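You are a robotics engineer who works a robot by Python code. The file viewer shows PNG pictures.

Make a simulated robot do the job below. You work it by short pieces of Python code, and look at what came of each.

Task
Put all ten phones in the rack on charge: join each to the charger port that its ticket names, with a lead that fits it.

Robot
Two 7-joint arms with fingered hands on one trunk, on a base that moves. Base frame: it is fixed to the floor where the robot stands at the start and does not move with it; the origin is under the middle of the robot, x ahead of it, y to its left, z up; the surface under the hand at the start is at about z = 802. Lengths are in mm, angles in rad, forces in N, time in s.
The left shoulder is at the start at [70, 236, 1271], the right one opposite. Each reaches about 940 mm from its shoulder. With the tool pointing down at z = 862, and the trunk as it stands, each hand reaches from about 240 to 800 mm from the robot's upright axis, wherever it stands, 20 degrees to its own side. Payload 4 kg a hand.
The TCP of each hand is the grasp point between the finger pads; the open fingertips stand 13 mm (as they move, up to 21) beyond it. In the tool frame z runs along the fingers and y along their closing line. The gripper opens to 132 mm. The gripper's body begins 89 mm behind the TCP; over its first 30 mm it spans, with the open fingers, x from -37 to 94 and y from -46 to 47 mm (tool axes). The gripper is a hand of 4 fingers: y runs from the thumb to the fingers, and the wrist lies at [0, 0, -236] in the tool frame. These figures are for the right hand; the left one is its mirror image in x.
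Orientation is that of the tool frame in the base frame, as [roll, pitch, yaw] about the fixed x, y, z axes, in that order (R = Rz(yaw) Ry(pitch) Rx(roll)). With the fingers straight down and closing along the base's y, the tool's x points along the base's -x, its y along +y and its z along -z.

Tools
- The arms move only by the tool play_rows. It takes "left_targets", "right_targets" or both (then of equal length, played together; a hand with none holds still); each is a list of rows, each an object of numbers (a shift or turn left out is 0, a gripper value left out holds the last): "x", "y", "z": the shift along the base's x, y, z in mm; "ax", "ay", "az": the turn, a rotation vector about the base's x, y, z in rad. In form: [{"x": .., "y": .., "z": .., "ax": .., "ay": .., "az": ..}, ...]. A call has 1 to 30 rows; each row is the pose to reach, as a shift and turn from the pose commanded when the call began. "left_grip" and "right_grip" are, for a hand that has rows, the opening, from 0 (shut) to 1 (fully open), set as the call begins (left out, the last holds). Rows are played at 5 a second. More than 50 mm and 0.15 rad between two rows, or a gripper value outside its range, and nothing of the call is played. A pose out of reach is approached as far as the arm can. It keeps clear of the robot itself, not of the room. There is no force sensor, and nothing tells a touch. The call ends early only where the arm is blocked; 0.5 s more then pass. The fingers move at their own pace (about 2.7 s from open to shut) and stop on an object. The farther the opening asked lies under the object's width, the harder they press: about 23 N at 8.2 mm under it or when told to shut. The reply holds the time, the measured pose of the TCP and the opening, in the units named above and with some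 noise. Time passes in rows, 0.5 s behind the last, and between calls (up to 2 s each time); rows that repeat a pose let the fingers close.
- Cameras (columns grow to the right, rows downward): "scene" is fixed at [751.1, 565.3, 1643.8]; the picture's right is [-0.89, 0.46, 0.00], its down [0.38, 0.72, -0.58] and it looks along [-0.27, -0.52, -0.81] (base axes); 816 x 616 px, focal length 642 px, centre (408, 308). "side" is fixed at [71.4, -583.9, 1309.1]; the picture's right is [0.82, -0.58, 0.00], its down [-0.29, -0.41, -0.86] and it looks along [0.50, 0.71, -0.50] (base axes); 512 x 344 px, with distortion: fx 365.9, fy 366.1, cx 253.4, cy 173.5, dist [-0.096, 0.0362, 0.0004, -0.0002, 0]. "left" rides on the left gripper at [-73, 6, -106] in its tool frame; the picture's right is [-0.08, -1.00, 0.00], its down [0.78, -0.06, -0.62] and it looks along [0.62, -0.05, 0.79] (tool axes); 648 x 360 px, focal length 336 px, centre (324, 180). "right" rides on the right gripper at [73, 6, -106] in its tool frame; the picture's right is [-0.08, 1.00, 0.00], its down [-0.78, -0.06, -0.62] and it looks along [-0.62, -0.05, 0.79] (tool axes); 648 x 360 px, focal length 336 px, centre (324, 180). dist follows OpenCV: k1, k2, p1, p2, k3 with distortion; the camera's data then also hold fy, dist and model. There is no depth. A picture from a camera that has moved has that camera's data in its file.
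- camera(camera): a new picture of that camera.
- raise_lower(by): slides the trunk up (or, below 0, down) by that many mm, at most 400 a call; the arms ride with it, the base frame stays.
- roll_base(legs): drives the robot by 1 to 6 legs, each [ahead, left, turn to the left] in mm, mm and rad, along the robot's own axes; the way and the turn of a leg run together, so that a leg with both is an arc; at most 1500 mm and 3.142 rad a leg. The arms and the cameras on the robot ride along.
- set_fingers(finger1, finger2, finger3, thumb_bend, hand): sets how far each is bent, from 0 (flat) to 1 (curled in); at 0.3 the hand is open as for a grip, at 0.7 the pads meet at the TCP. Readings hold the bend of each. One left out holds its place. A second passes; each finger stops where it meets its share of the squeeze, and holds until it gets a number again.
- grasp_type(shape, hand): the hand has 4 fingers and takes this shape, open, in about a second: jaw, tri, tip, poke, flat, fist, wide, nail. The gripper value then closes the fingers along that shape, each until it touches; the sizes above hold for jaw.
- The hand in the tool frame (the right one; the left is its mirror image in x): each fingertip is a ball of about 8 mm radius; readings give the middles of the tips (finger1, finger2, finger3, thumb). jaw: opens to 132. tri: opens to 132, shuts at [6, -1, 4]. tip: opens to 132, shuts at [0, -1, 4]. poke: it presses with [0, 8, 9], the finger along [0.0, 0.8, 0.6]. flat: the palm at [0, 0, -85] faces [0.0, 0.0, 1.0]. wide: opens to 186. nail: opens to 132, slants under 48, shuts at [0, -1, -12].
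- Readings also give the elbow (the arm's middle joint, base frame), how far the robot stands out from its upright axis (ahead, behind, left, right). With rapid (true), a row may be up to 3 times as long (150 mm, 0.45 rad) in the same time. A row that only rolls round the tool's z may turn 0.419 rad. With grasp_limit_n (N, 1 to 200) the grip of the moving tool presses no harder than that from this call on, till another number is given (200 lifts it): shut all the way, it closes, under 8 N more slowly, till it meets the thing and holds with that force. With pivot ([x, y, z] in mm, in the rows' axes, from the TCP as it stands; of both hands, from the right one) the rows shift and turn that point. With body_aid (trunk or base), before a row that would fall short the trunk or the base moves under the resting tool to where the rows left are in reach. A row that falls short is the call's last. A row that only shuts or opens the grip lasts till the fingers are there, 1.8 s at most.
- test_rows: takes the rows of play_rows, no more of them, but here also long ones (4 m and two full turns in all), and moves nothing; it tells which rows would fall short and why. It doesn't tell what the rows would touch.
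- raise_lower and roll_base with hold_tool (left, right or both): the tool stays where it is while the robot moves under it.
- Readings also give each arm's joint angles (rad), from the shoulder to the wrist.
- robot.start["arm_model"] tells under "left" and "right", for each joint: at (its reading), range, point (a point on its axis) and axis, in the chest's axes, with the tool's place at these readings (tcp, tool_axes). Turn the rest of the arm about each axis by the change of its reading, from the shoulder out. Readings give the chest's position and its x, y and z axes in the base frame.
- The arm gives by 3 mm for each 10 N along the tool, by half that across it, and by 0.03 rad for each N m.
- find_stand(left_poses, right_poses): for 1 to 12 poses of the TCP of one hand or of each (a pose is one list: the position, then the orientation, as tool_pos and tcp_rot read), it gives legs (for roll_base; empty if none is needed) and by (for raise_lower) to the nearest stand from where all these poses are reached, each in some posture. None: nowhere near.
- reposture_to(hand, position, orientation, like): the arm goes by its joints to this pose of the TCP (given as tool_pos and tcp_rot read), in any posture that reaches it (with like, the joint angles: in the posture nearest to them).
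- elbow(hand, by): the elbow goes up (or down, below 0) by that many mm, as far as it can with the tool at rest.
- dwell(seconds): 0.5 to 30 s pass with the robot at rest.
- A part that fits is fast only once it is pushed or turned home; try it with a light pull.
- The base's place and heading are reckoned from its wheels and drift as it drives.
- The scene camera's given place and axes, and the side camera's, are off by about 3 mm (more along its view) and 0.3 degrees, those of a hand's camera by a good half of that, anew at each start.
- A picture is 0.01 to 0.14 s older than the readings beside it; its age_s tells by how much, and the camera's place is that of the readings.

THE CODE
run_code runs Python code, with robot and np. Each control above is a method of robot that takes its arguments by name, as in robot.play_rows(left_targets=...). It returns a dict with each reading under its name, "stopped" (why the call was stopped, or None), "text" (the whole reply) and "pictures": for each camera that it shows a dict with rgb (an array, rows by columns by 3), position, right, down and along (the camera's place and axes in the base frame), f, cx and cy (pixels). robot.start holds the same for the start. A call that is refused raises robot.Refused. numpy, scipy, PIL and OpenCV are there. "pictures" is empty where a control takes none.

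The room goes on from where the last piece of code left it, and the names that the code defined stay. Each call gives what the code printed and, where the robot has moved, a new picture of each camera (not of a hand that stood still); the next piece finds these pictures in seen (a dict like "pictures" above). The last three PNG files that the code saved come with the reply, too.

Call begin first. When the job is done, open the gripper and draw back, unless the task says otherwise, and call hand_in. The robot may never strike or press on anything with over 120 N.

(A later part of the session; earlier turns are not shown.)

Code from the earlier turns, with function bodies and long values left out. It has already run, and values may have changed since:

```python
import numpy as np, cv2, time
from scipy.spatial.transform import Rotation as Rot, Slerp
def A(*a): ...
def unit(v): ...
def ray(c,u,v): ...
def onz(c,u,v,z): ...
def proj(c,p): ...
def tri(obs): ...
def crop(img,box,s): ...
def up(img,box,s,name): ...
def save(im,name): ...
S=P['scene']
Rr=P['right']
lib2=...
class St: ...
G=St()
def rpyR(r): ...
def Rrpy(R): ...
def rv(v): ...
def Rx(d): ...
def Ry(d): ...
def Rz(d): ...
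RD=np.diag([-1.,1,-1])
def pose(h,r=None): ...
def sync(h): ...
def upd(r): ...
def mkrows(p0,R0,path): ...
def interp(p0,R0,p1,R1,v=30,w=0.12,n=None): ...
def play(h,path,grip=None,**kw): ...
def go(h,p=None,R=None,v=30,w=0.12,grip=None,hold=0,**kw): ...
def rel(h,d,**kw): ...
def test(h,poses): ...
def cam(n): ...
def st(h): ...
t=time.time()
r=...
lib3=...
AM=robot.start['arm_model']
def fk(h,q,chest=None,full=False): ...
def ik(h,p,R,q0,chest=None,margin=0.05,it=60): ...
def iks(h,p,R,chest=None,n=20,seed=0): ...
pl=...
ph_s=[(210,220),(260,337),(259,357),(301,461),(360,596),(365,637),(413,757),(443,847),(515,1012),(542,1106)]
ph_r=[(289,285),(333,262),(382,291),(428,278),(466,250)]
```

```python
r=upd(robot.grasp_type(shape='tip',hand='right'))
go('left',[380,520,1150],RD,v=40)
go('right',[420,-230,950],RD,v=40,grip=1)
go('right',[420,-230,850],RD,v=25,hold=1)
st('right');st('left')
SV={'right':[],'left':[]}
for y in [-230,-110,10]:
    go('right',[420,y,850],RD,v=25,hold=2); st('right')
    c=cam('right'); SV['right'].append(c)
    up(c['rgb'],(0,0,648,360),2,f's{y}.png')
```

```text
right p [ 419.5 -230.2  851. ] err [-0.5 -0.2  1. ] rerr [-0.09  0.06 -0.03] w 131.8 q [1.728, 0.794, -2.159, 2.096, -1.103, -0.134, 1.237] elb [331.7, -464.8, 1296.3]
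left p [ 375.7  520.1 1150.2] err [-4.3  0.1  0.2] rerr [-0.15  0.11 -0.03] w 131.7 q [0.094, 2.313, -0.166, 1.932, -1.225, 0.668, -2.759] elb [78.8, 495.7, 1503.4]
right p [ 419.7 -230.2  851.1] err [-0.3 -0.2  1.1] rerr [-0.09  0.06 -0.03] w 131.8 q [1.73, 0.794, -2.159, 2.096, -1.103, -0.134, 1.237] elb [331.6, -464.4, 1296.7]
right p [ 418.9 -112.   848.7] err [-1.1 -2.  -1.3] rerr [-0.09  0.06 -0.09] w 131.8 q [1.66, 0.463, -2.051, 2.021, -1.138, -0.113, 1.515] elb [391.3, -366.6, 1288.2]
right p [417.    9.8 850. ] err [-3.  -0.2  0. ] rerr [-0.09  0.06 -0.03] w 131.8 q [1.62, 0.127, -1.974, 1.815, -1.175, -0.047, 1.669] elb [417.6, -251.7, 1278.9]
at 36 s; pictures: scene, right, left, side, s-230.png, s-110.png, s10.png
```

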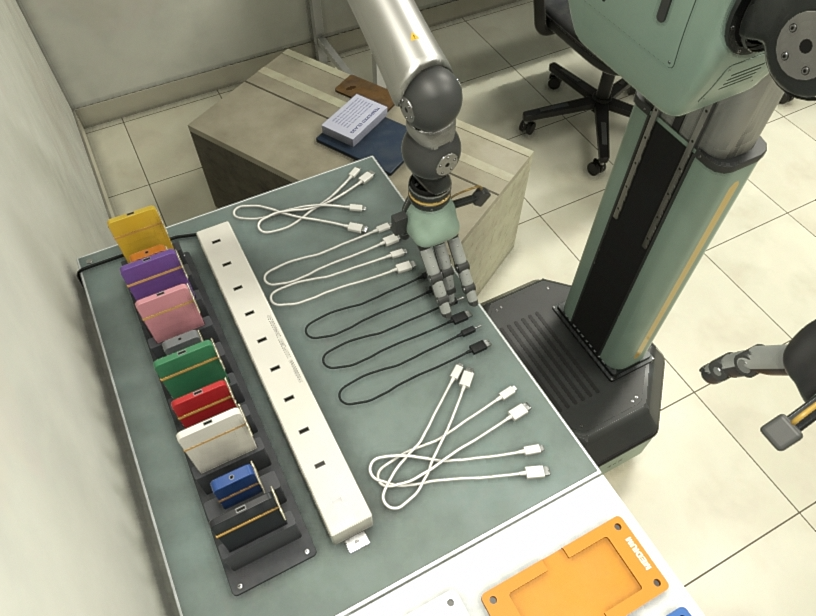

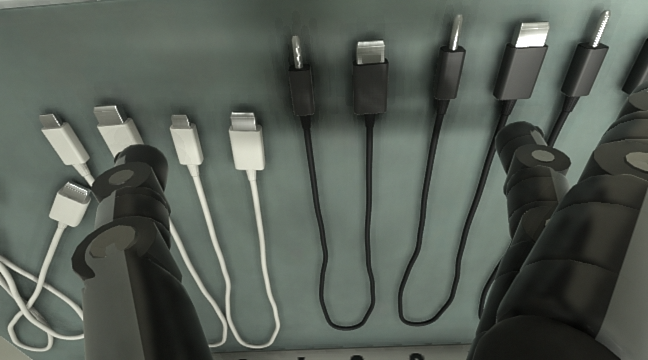

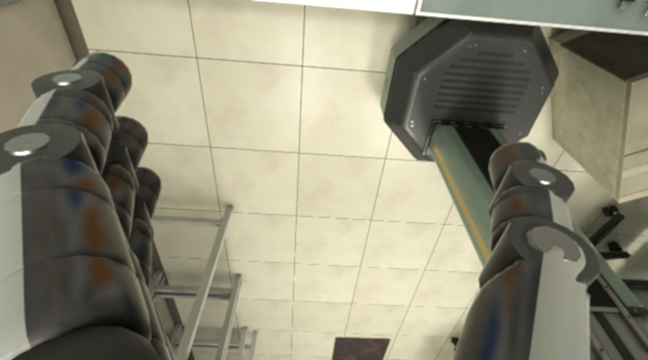

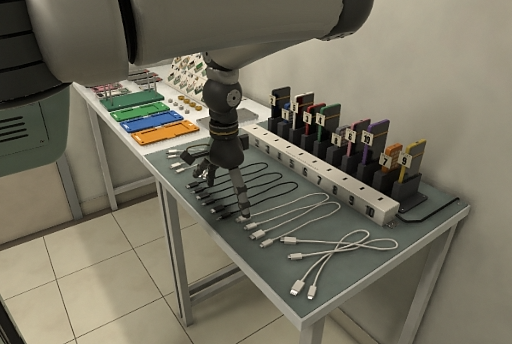

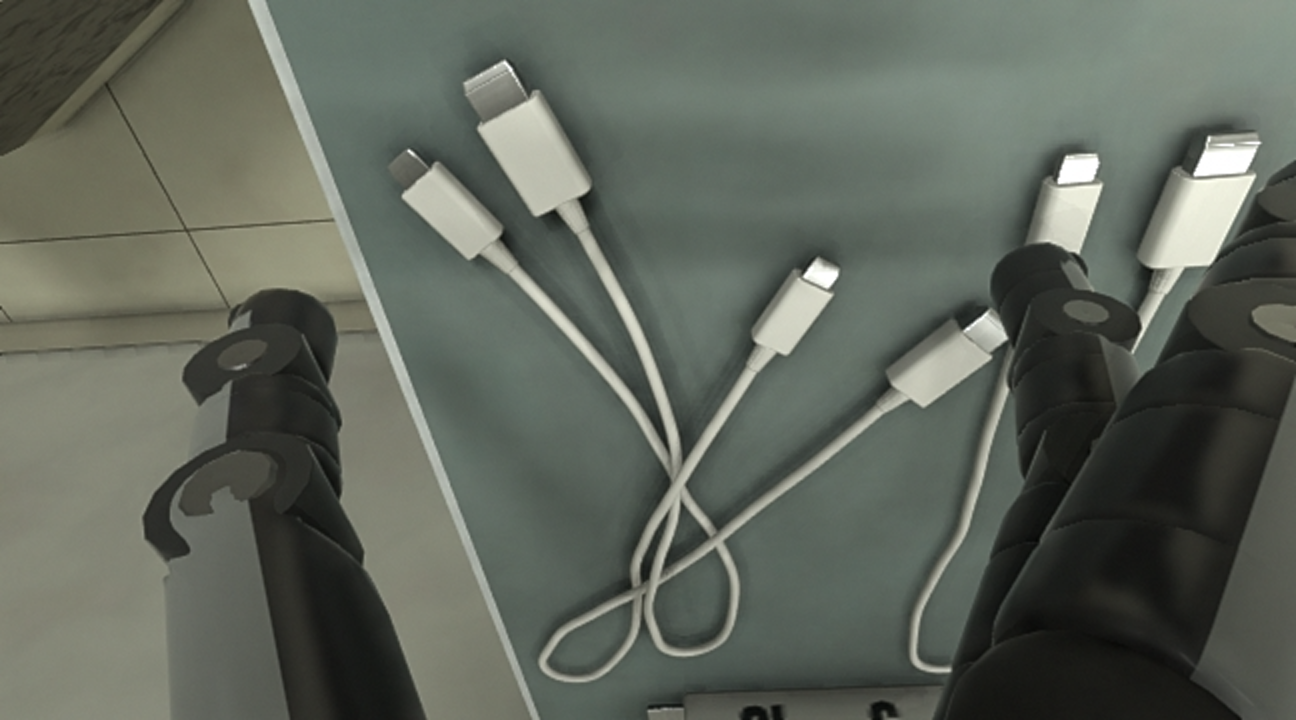

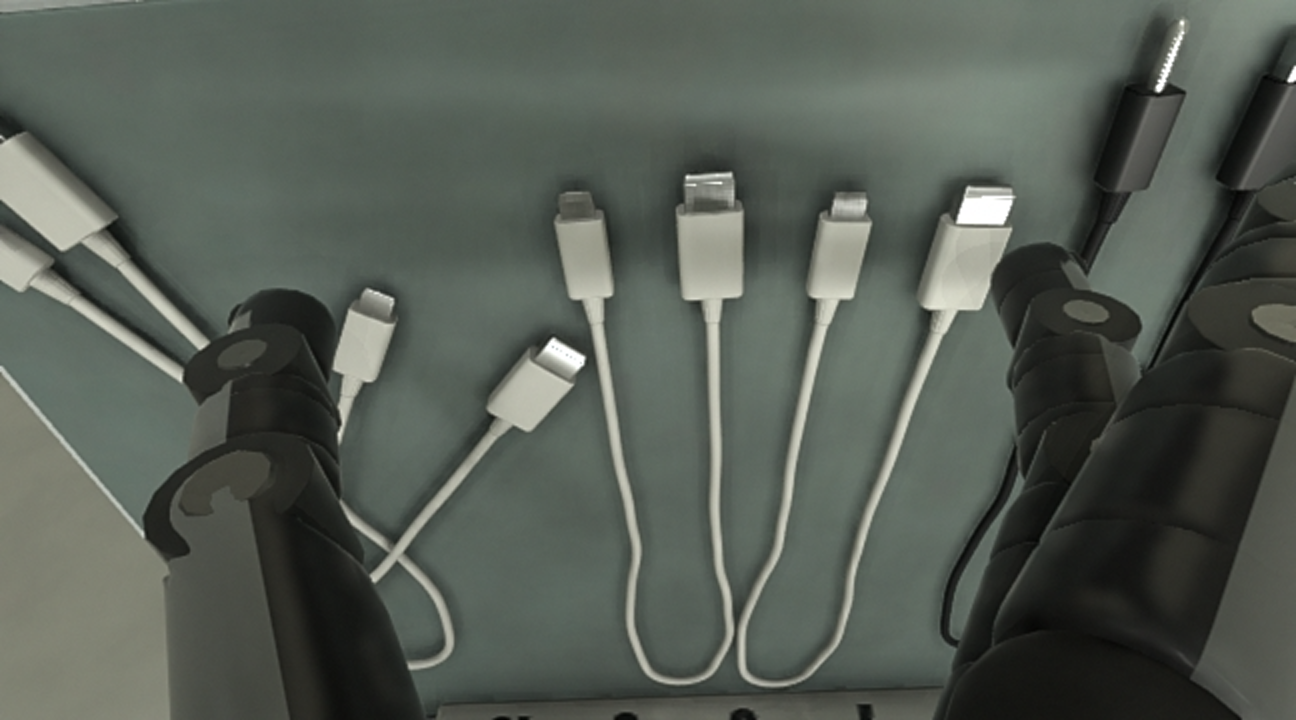

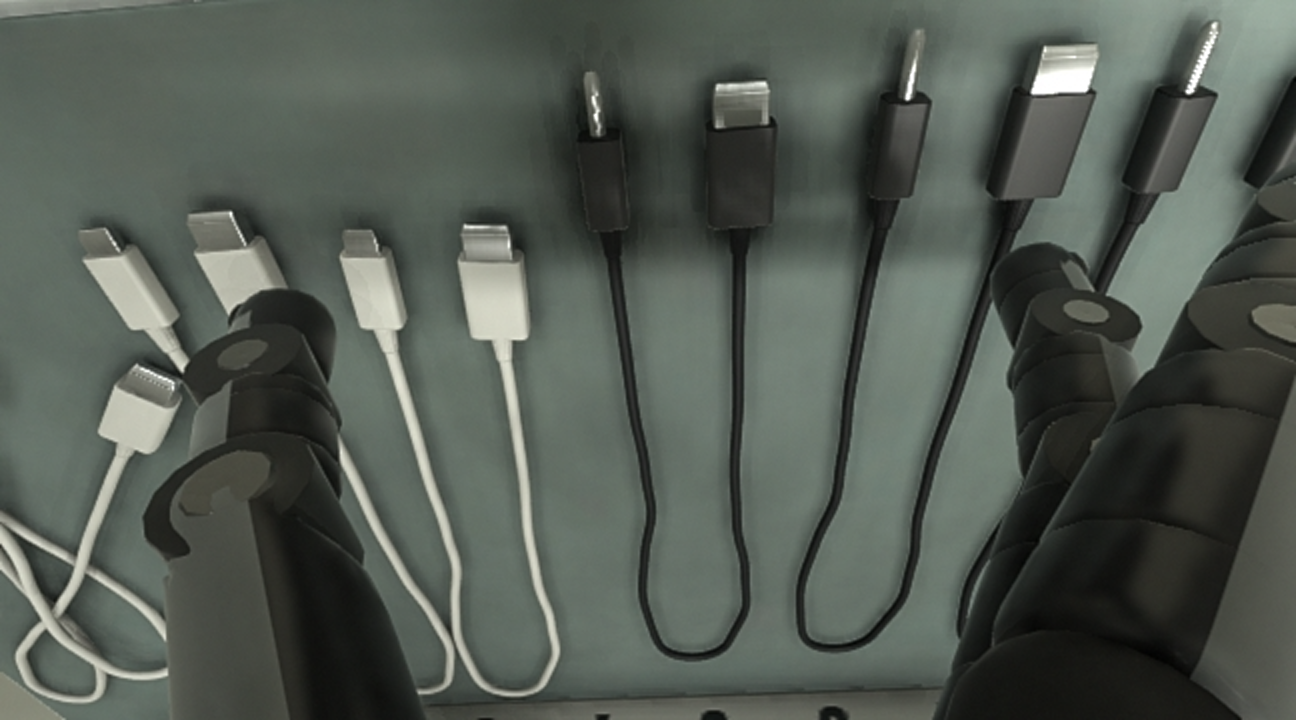

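```python
print(test('right',[([430,y,860],RD) for y in [130,230,300]]))
for y in [130,230,310]:
    go('right',[430,y,855],RD,v=25,hold=2); st('right')
    c=cam('right'); SV['right'].append(c)
    up(c['rgb'],(0,0,648,360),2,f's{y}.png')
```

```text
right hand would fall short: row 2, 3 (row 2: joint 2, 5 at its end (1 is at the shoulder); short by 24.0 mm and 0.0 rad; no clear posture reaches the last pose from here; it does with the base 0.0 mm ahead and 100.0 to the left; it does with the tool turned by [0.524, 0.0, 0.0] rad about the base axes; with body_aid the robot looks for a place from which the rows are in reach)
right fingertips at the last pose, as now bent (base frame): [[406.0, 402.0, 873.0], [429.0, 373.0, 856.0], [452.0, 401.0, 873.0], [429.0, 223.0, 857.0]]
right p [428.9 131.5 857.2] err [-1.1  1.5  2.2] rerr [-0.09  0.17 -0.03] w 131.8 q [1.599, -0.202, -1.927, 1.443, -1.216, 0.072, 1.655] elb [403.3, -134.3, 1267.2]
right p [428.3 204.4 858.3] err [ -1.7 -25.6   3.3] rerr [-0.03 -0.23  0.03] w 131.8 q [1.405, -0.401, -1.702, 1.052, -1.436, -0.106, 1.456] elb [372.8, -69.2, 1213.7]
right p [428.3 207.2 856.7] err [  -1.7 -102.8    1.7] rerr [-0.03 -0.11  0.03] w 131.8 q [1.374, -0.405, -1.667, 1.026, -1.461, -0.15, 1.431] elb [370.1, -70.7, 1208.8]
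at 39 s; pictures: scene, right, side, s130.png, s230.png, s310.png
```

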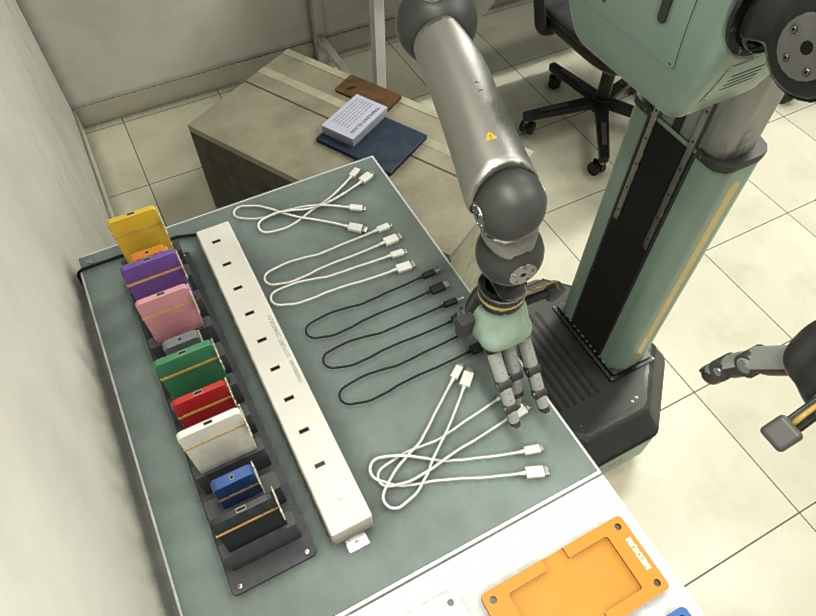

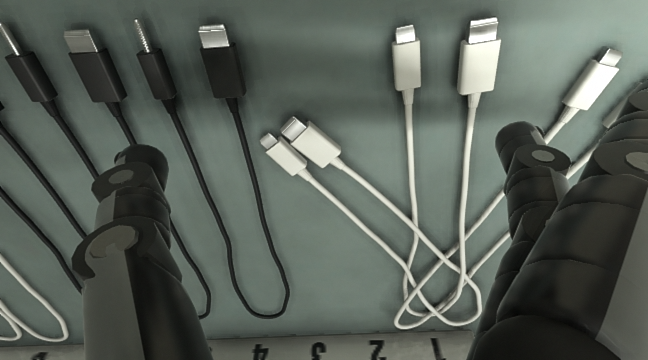

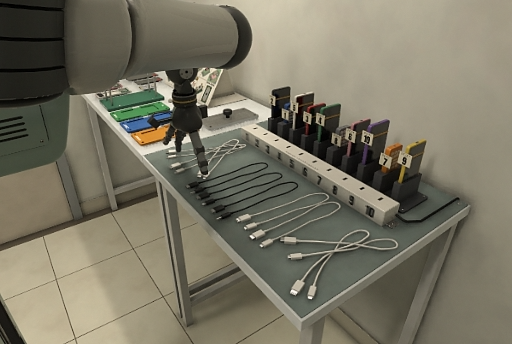

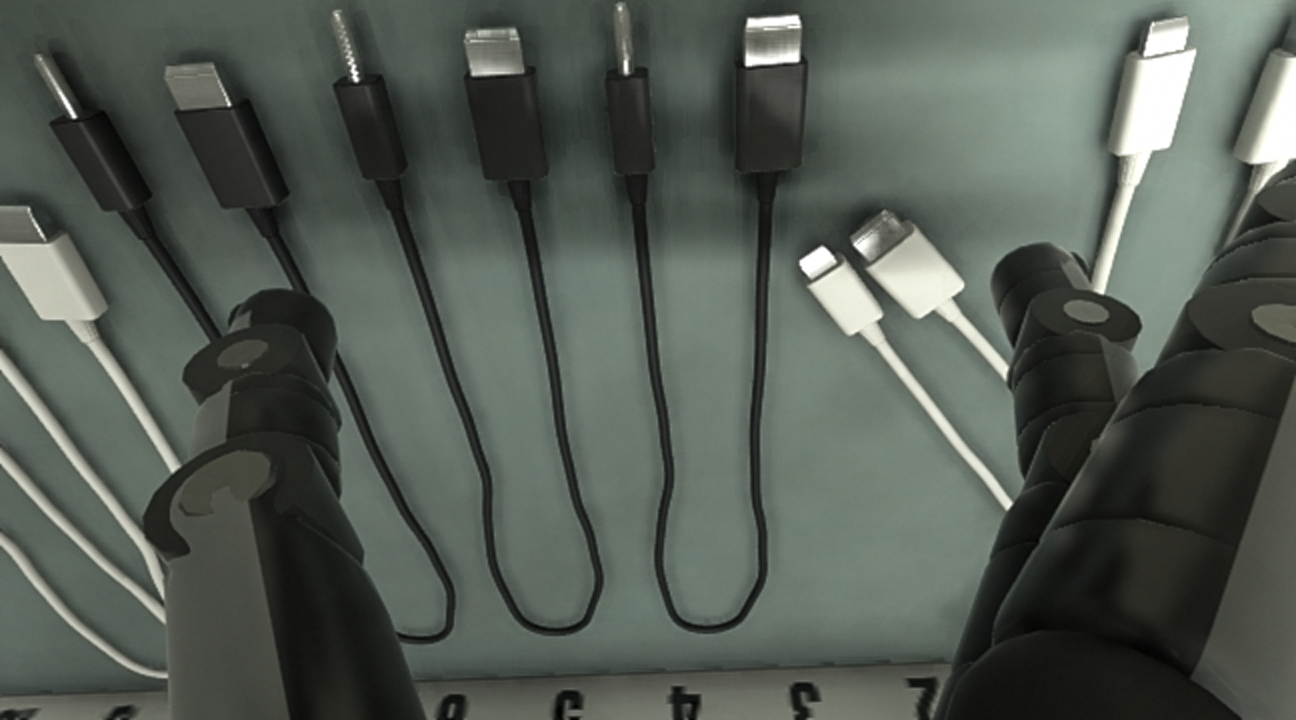

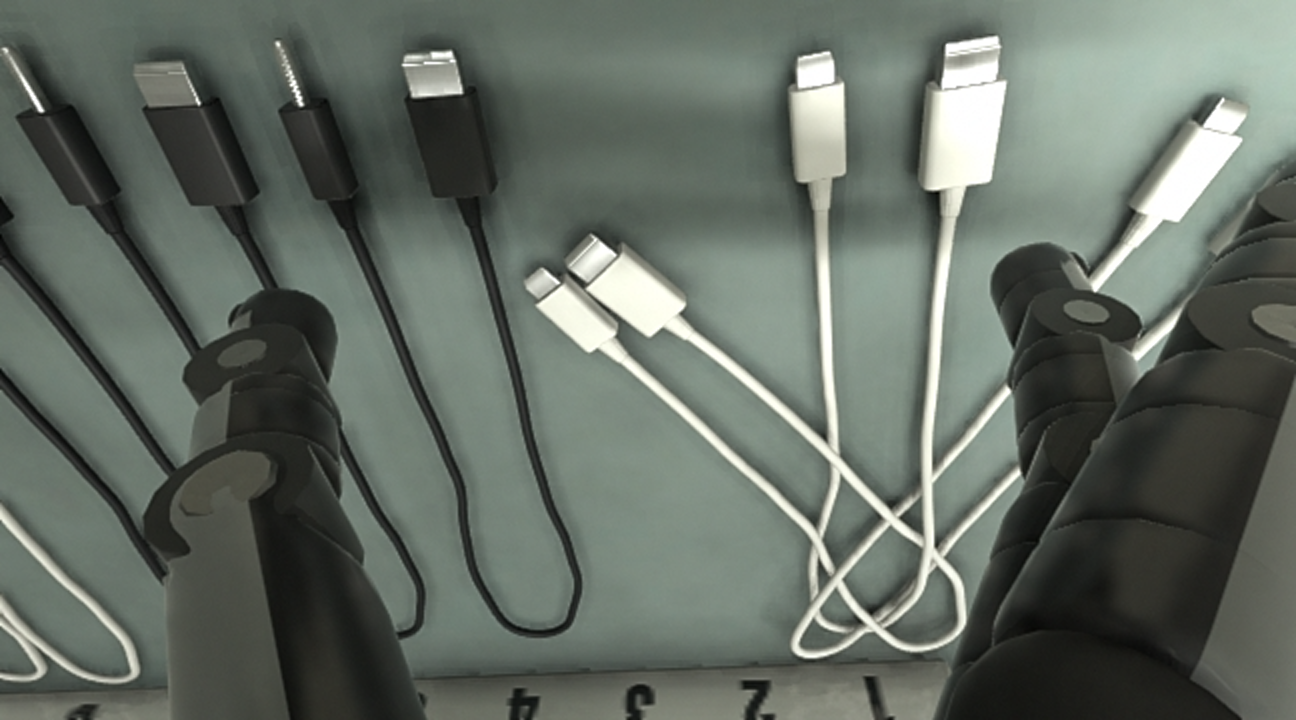

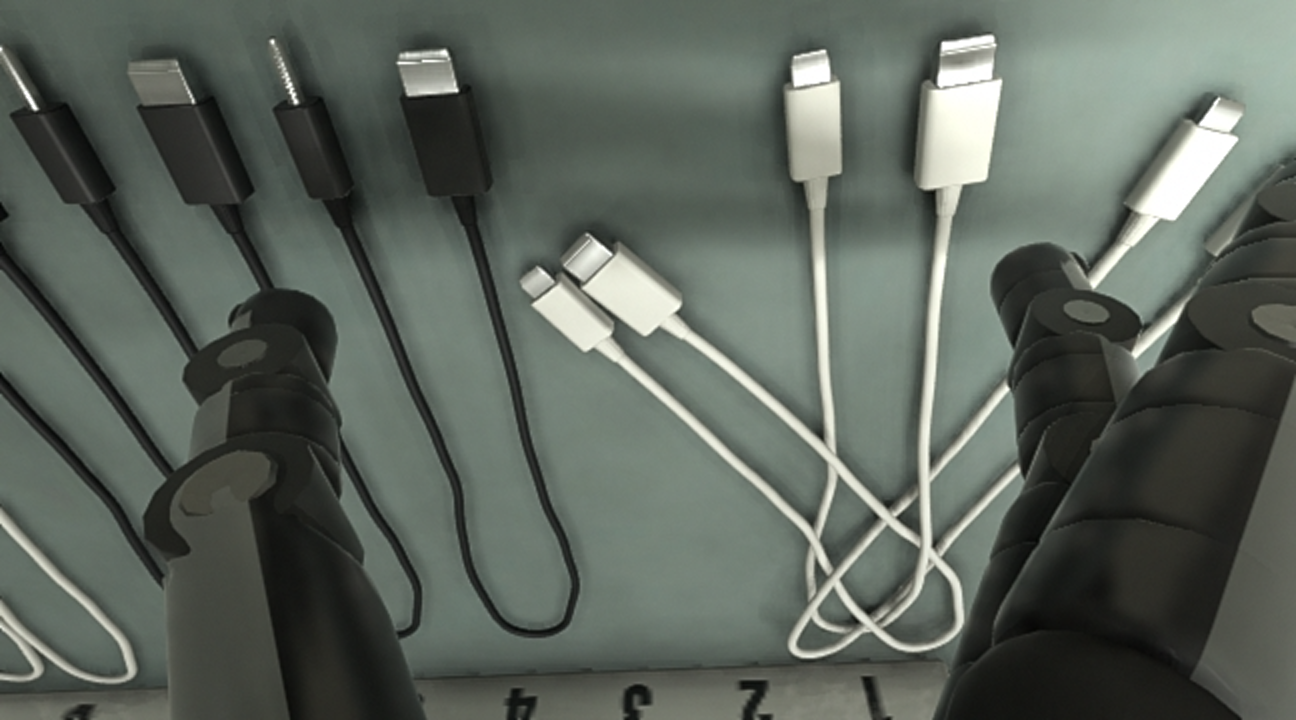

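```python
print(G.last['text']); print({k:v for k,v in G.last.items() if k not in('text',) and not k.startswith(('left_','right_'))})
```

```text
t: 39.4
left_tool_pos: [376.0, 520.6, 1150.1]
left_tcp_rot: [-3.139, -0.002, 3.141]
left_width: 131.7
left_shape: jaw
left_bend: [0.3, 0.3, 0.3, 0.3]
left_fingertips: [[-23.0, 74.8, 4.8], [-0.7, 74.6, 5.5], [23.2, 74.9, 5.3], [0.8, -76.5, 4.7]]
left_joint angles: [0.094, 2.321, -0.162, 1.936, -1.223, 0.675, -2.754]
left_elbow: [79.7, 489.8, 1506.0]
right_tool_pos: [428.3, 207.2, 856.7]
right_tcp_rot: [-3.141, 0.002, -3.141]
right_width: 131.8
right_shape: tip
right_bend: [0.0, 0.3, 0.01, 0.3]
right_fingertips: [[22.8, 103.6, -12.0], [-0.4, 73.2, 5.4], [-23.4, 102.2, -11.5], [0.1, -75.6, 3.4]]
right_joint angles: [1.374, -0.405, -1.667, 1.026, -1.461, -0.15, 1.431]
right_elbow: [370.1, -70.7, 1208.8]
right hand out of reach, approached as far as the arm can: row 1 (row 1: joint 2, 5 at its end (1 is at the shoulder); short by 19.0 mm and 0.0 rad)
right joints allow a turn about the tool's z of: [1.571, -4.363]
trunk travel left (down, up): [-750.0, 190.0]
robot x, y, heading: [1.8, 2.9, 0.001]
stands out: [491.0, 288.0, 603.0, 308.0]
chest position: [3.1, 3.8, 1270.3]
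chest axes: [[1.0, 0.0, -0.0028], [0.0, 1.0, -0.0026], [0.0028, 0.0026, 1.0]]
{'stopped': None, 't': 39.4, 'right hand out of reach, approached as far as the arm can': 'row 1 (row 1: joint 2, 5 at its end (1 is at the shoulder); short by 19.0 mm and 0.0 rad)', "right joints allow a turn about the tool's z of": [1.571, -4.363], 'trunk travel left (down, up)': [-750.0, 190.0], 'robot x, y, heading': [1.8, 2.9, 0.001], 'stands out': [491.0, 288.0, 603.0, 308.0], 'chest position': [3.1, 3.8, 1270.3], 'chest axes': [[1.0, 0.0, -0.0028], [0.0, 1.0, -0.0026], [0.0028, 0.0026, 1.0]], 'pictures': {}}
at 39 s; pictures: none, as the robot has not moved
```

```python
lib4=r'''
def short(r): return [ (k,v) for k,v in r.items() if 'out of reach' in k or 'short' in k]
def play(h,path,grip=None,**kw):
    r=None; G.ok=True
    for i in range(0,len(path),30):
        ch=path[i:i+30]; p0,R0=G.cmd[h]
        a={h+'_targets':mkrows(p0,R0,ch)}
        if grip is not None and i==0: a[h+'_grip']=float(grip)
        r=upd(robot.play_rows(**a,**kw))
        G.cmd[h]=ch[-1]
        if r.get('stopped') or short(r):
            print('!!',r['text'][r['text'].find('right_elbow'):]); sync(h); G.ok=False
            raise RuntimeError('move fell short or was stopped')
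    return r
def frame(z,y):
    z=unit(z); y=A(y); y=unit(y-z*(y@z)); return np.column_stack([np.cross(y,z),y,z])
def sim(h,poses,q=None,chest=None):
    q=A(G.last[h+'_joint angles']) if q is None else q
    p0,R0=fk(h,q,chest); rg=A(AM[h]['range']); out=[]
    for p,R in poses:
        worst=0
        for pp,RR in interp(p0,R0,A(p),R,25,0.1):
            q,e=ik(h,pp,RR,q,chest,margin=0.02); worst=max(worst,e)
        p0,R0=A(p),R; out.append((round(worst,3),q.round(2).tolist()))
    return out
'''
open('lib4.py','w').write(lib4); exec(lib4)
sync('right')
go('right',[430,0,1000],RD,v=40)
Rh=frame([0.5,0.866,0],[0.866,-0.5,0])
print(Rh)
print(test('right',[([480,60,1000],Rh)]))
Rl=Rz(60)@RD
print(test('left',[([480,90,1060],Rl)]))
```

```text
[[-0.    0.87  0.5 ]
 [ 0.   -0.5   0.87]
 [ 1.    0.    0.  ]]
every row is in reach
right fingertips at the last pose, as now bent (base frame): [[564.0, -4.0, 1023.0], [548.0, 26.0, 1000.0], [563.0, -3.0, 977.0], [418.0, 100.0, 1000.0]]
left hand would fall short: row 1 (row 1: joint 1, 2, 5 at its end (1 is at the shoulder); short by 50.0 mm and 0.122 rad; another posture of the arm reaches the last pose; with body_aid the robot looks for a place from which the rows are in reach)
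left fingertips at the last pose, as now bent (base frame): [[425.0, 146.0, 1056.0], [413.0, 126.0, 1056.0], [402.0, 107.0, 1056.0], [543.0, 52.0, 1057.0]]
at 41 s; pictures: scene, right, side
```

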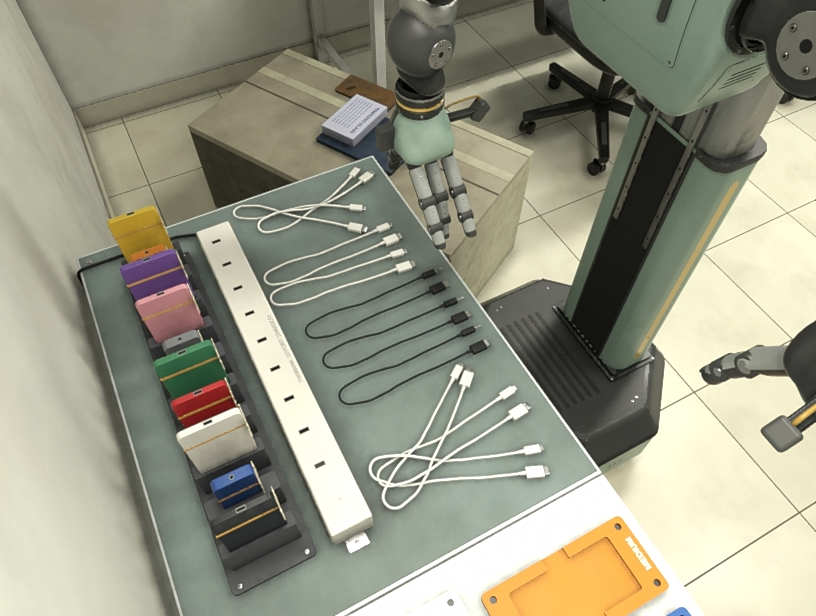

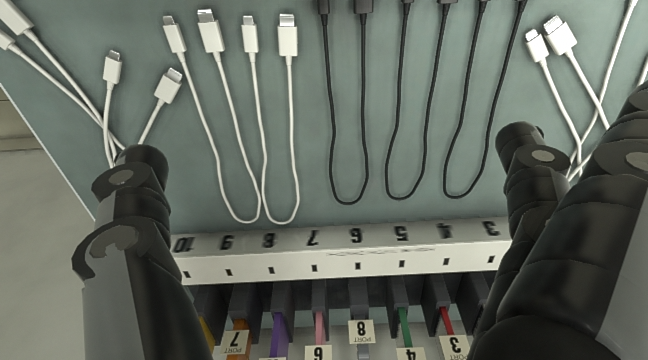

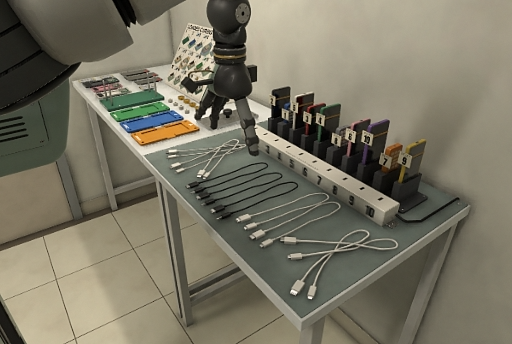

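```python
for m,q in iks('left',[420,330,1020],Rz(60)@RD,n=20): print(round(m,2),q, fk('left',q,full=True)[2][3])
print(G.last['right_joint angles'])
for s in [1,-1]:
    qr=A(G.last['right_joint angles']); ql=qr*A(1,1,-1,1,s,1,-1); print(fk('left',ql)[0],fk('right',qr)[0]); 
    ql=qr*A(1,1,-1,1,s,-1,-1); print(fk('left',ql))
```

```text
0.29 [-0.55  2.27  0.44  2.21 -1.03  0.33 -1.02] [ 216.32  493.72 1456.12]
0.27 [-0.53  2.3   0.4   2.22 -1.    0.34 -1.01] [ 216.11  488.14 1463.78]
0.24 [-0.51  2.32  0.37  2.22 -0.96  0.35 -1.  ] [ 216.02  482.89 1470.51]
0.09 [-0.86  2.06  0.9   2.19 -1.38  0.25 -1.07] [ 222.91  531.71 1377.36]
0.09 [ 2.28  1.08 -2.23  2.19 -1.38  0.24 -1.07] [ 222.92  532.13 1376.29]
0.07 [ 2.47 -0.33  2.49  2.23  0.68  0.39 -0.62] [ 296.35  140.95 1518.78]
0.06 [ 2.49 -0.32  2.51  2.23  0.65  0.39 -0.63] [ 294.06  146.06 1522.76]
0.05 [ 2.23  1.1  -2.17  2.18 -1.41  0.24 -1.08] [ 224.13  534.22 1368.33]
0.05 [ 2.46 -0.35  2.47  2.23  0.7   0.39 -0.62] [ 298.4   136.46 1515.09]
0.05 [-0.44  2.52  0.17  2.23 -0.7   0.39 -0.95] [ 218.14  436.33 1515.84]
0.05 [ 2.49 -0.31  2.52  2.23  0.64  0.4  -0.63] [ 293.34  147.69 1523.97]
[1.955, 0.211, -1.864, 1.95, -1.232, 0.269, 1.73]
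[  81.34  706.35 1456.62] [ 428.15   -2.68 1001.14]
(array([ 183.51,  774.34, 1483.36]), array([[-0.87,  0.39, -0.29],
       [-0.48, -0.58,  0.66],
       [ 0.08,  0.71,  0.7 ]]))
[321.45 542.27 957.28] [ 428.15   -2.68 1001.14]
(array([423.58, 610.28, 984.08]), array([[-0.79, -0.4 ,  0.46],
       [-0.38,  0.91,  0.14],
       [-0.48, -0.07, -0.88]]))
at 41 s; pictures: none, as the robot has not moved
```

```python
def repo(h,p,R,like=None):
    kw={} if like is None else dict(like=[float(x) for x in like])
    r=upd(robot.reposture_to(hand=h,position=[float(x) for x in p],orientation=[float(x) for x in Rrpy(R)],**kw))
    G.cmd[h]=(A(p),R); st(h); return r
go('right',[400,-150,1000],RD,v=40)
Rl=Rz(60)@RD
q,e=ik('left',[450,330,1020],Rl,[1.9,0.6,-1.9,2.0,-1.2,0.2,-1]); print(q,e)
r=repo('left',[450,330,1020],Rl,q)
print(test('left',[([480,90,1020],Rl)]))
print(test('right',[([480,60,960],Rh)]))
```

```text
[ 2.16  1.04 -2.12  2.06 -1.41  0.24 -1.14] 2.0426414958104737e-05
left p [ 449.8  328.5 1019.4] err [-0.2 -1.5 -0.6] rerr [ 0.05  0.08 -0.09] w 131.7 q [2.211, 1.038, -2.173, 2.089, -1.388, 0.25, -1.119] elb [240.2, 522.2, 1376.1]
every row is in reach
left fingertips at the last pose, as now bent (base frame): [[427.0, 147.0, 1015.0], [416.0, 127.0, 1015.0], [404.0, 107.0, 1015.0], [546.0, 52.0, 1016.0]]
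every row is in reach
right fingertips at the last pose, as now bent (base frame): [[564.0, -4.0, 983.0], [548.0, 26.0, 960.0], [563.0, -3.0, 937.0], [418.0, 100.0, 960.0]]
at 48 s; pictures: scene, right, left, side
```

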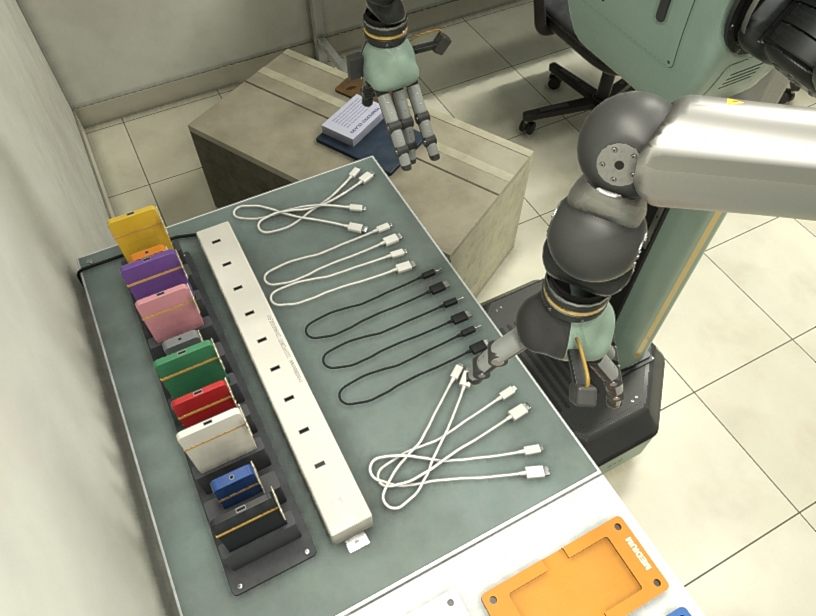

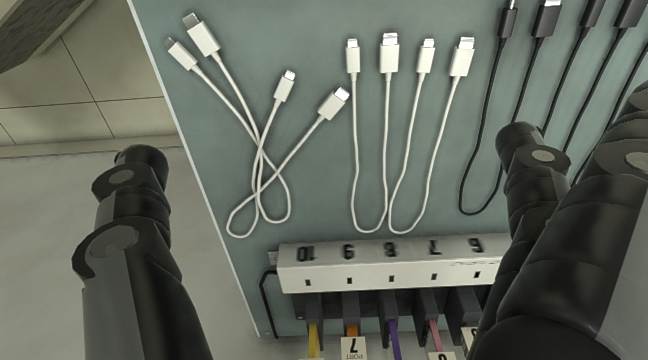

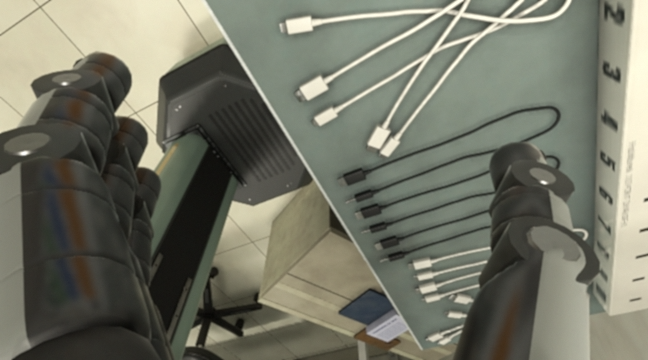

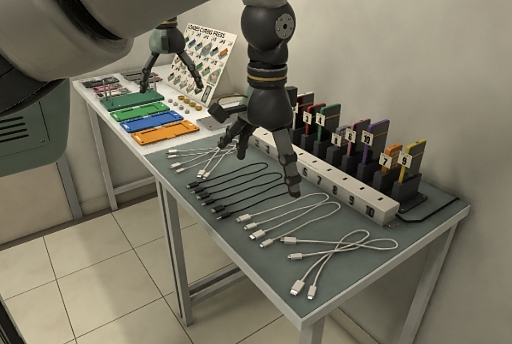

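```python
upd(robot.grasp_type(shape='jaw',hand='right'))
upd(robot.grasp_type(shape='nail',hand='left'))
RL=frame([0.5,-0.866,0],[0.866,0.5,0]); RR=Rz(-60)@RD
pr=A(500,0,980); plft=pr+RR@A(35,0,-5)
print(plft, test('left',[(plft-RL[:,2]*120,RL),(plft,RL)])); print(test('right',[(pr,RR)]))
print(sim('right',[(pr,RR)]))
```

```text
[482.5   30.31 985.  ] left hand would fall short: row 1, 2 (row 1: joint 4 at its end (1 is at the shoulder); short by 146.0 mm and 1.763 rad; another posture of the arm reaches the last pose; with body_aid the robot looks for a place from which the rows are in reach)
left fingertips at the last pose, as now bent (base frame): [[564.0, 89.0, 1008.0], [549.0, 63.0, 985.0], [564.0, 89.0, 962.0], [418.0, -10.0, 985.0]]
every row is in reach
right fingertips at the last pose, as now bent (base frame): [[554.0, 55.0, 975.0], [565.0, 36.0, 975.0], [577.0, 16.0, 975.0], [435.0, -39.0, 976.0]]
[(np.float64(0.0), [1.86, 0.16, -1.88, 1.65, -1.29, 0.26, 2.53])]
at 50 s; pictures: scene, side
```

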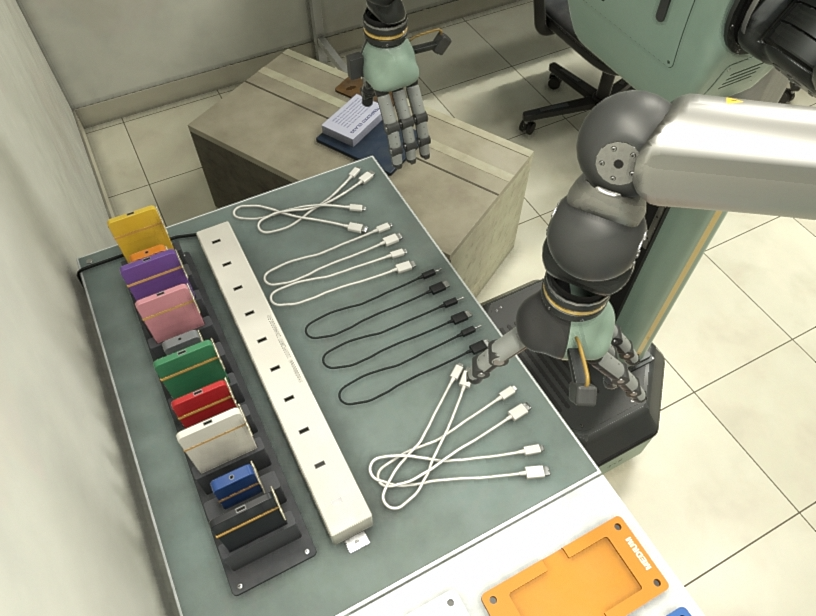

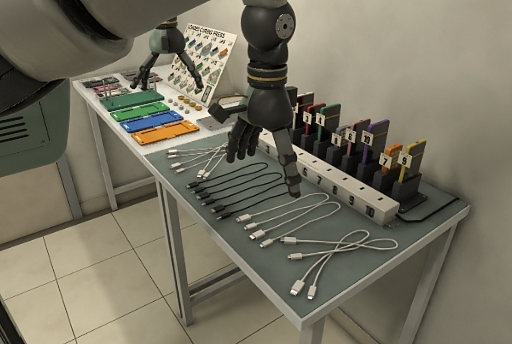

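```python
Rmid=Rz(120)@RD
Rm2=frame([0,0,-1],[0.866,0.5,0]); print(np.degrees(Rrpy(Rm2)))
print(sim('left',[([480,330,1000],Rz(0)@RD),([480,330,1000],Rm2),([480,200,985],RL),(plft,RL)]))
print(sim('left',[([480,330,1000],Rz(120)@RD),([480,200,985],frame([0.5,-0.866,0],[-0.866,-0.5,0]))]))
for m,q in iks('left',plft,RL,n=20): print(round(m,2),q, fk('left',q,full=True)[2][3])
```

```text
[180.   0. 120.]
[(np.float64(0.0), [2.17, 0.95, -2.25, 1.96, -1.29, 0.25, -2.21]), (np.float64(0.133), [2.37, 0.75, -2.55, 2.08, -1.03, 0.27, -2.98]), (np.float64(0.476), [1.28, 0.97, -2.55, 1.43, 1.37, 0.64, -2.98]), (np.float64(0.42), [1.33, 0.61, -2.55, 1.45, 1.24, 0.36, -2.98])]
[(np.float64(0.0), [2.09, 0.98, -2.14, 1.95, -1.36, 0.22, -0.13]), (np.float64(0.0), [1.4, 1.29, -2.42, 1.94, 0.75, 0.53, -0.42])]
0.46 [-0.16  0.34 -0.06  2.05 -0.86  0.07  2.  ] [ 49.77 351.73 942.37]
0.46 [-0.15  0.4  -0.11  2.06 -0.79  0.09  2.02] [ 52.02 368.   948.41]
0.11 [ 1.37  0.86 -2.46  2.05  0.91  0.06  2.61] [ 303.    485.61 1199.46]
at 50 s; pictures: none, as the robot has not moved
```

```python
RL=frame([0.5,-0.866,0],[-0.866,-0.5,0])
go('left',[480,330,1000],Rz(120)@RD,v=40,grip=0.15)
go('left',[480,200,985],RL,v=40)
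go('left',plft,RL,v=40)
st('left')
go('right',[480,-120,1030],RR,v=30,grip=1)
go('right',pr+A(0,0,50),RR,v=30); st('right')
c=cam('right'); up(c['rgb'],(0,0,648,360),2,'n0.png')
```

```text
left p [481.5  31.1 984.2] err [-1.    0.79 -0.8 ] rerr [-0.    0.05  0.15] w 19.8 q [1.119, 1.0, -2.084, 2.082, 0.658, 0.113, -0.623] elb [253.3, 513.4, 1164.0]
right p [ 501.3   -0.7 1030.5] err [ 1.3 -0.7  0.5] rerr [-0.16  0.28 -0.08] w 131.7 q [2.023, 0.159, -1.929, 1.686, -1.241, 0.412, 2.566] elb [389.0, -262.9, 1415.0]
at 61 s; pictures: scene, right, left, side, n0.png
```

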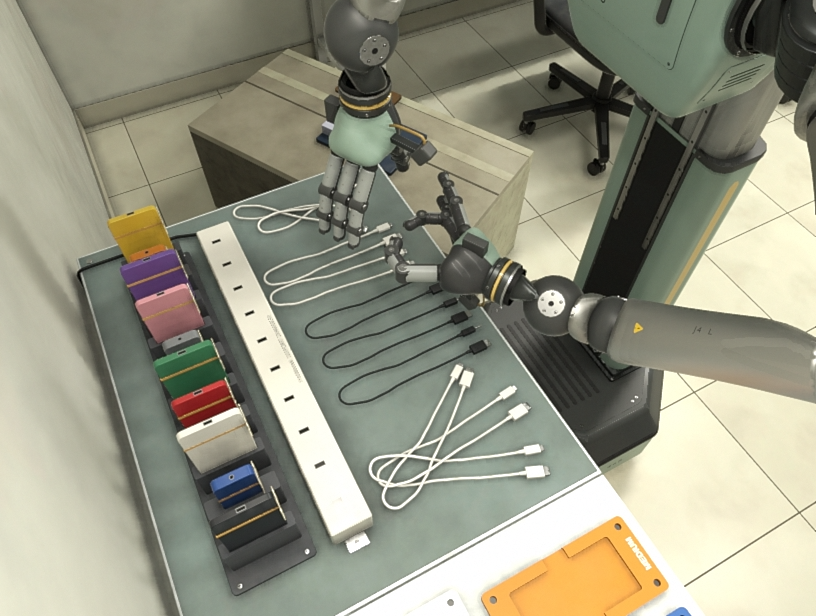

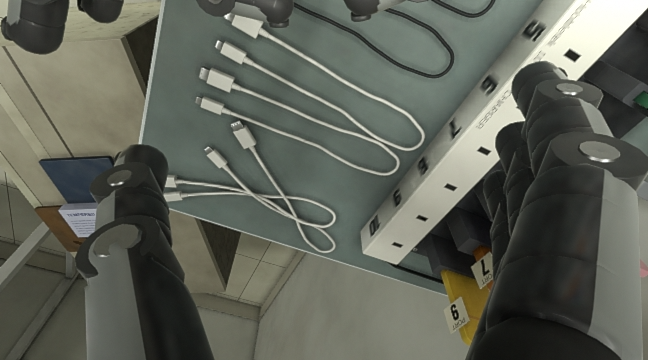

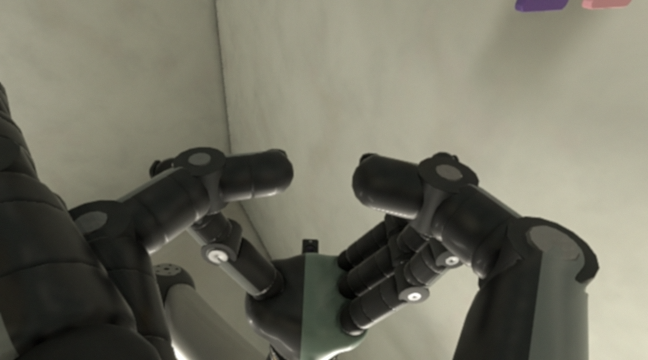

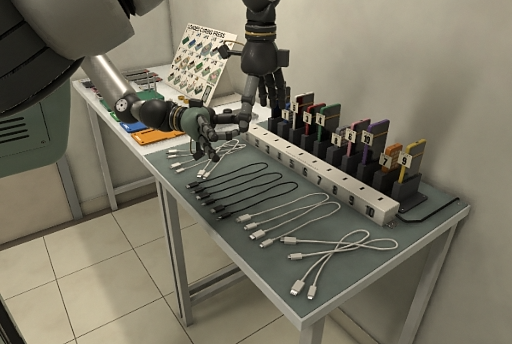

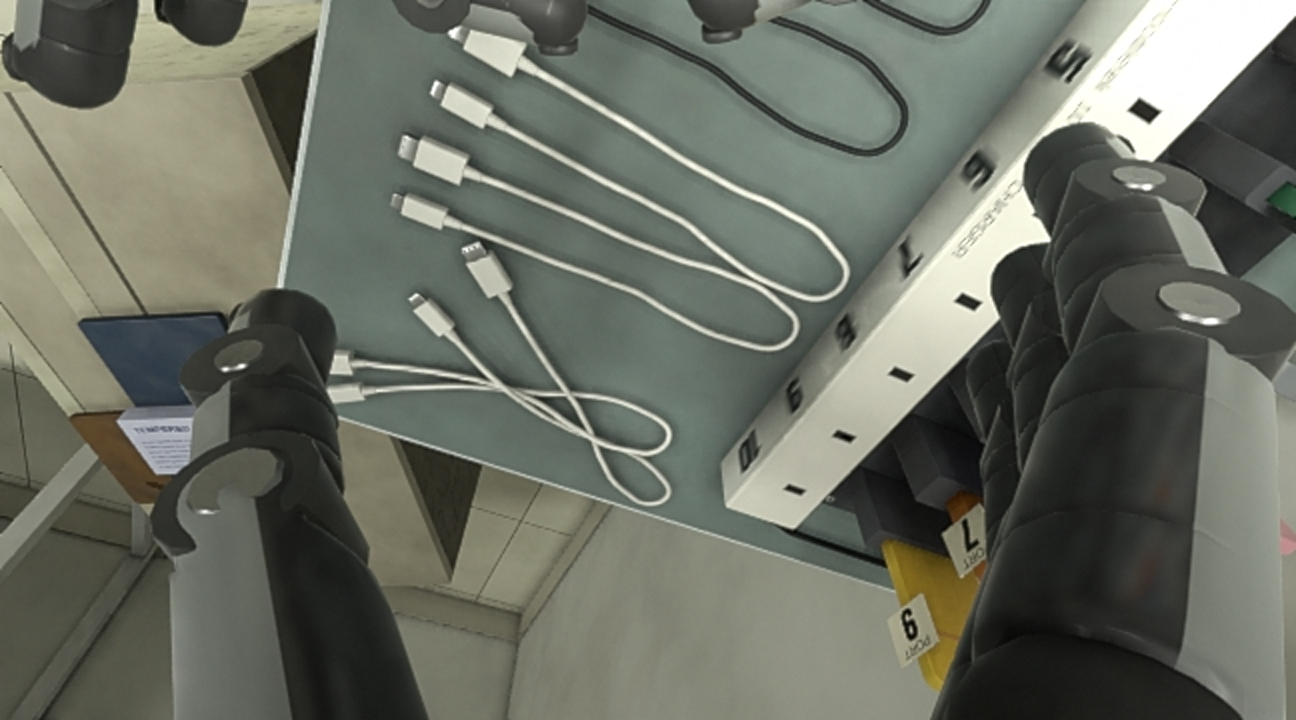

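```python
go('right',pr+A(-8,14,8),RR,v=15,hold=1); st('right')
c=cam('right'); up(c['rgb'],(150,0,450,140),4,'n0.png')
print(G.last['left_fingertips'])
upd(robot.grasp_type(shape='tip',hand='left')); go('left',grip=0.1,hold=2)
c=cam('right'); up(c['rgb'],(150,0,450,140),4,'n1.png')
print(G.last['left_fingertips'])
```

```text
right p [494.2  11.8 986.9] err [ 2.2 -2.2 -1.1] rerr [-0.12  0.1  -0.08] w 131.7 q [1.953, 0.119, -1.962, 1.691, -1.185, 0.337, 2.613] elb [398.5, -244.7, 1388.3]
[[-23.2, 102.8, -13.3], [-0.8, 17.5, -11.1], [23.3, 102.9, -12.5], [0.2, -20.3, -12.9]]
[[-22.5, 100.2, -10.5], [-0.2, 13.6, 6.5], [23.5, 100.3, -10.5], [-0.3, -18.0, 2.2]]
at 67 s; pictures: scene, right, left, side, n0.png, n1.png
```

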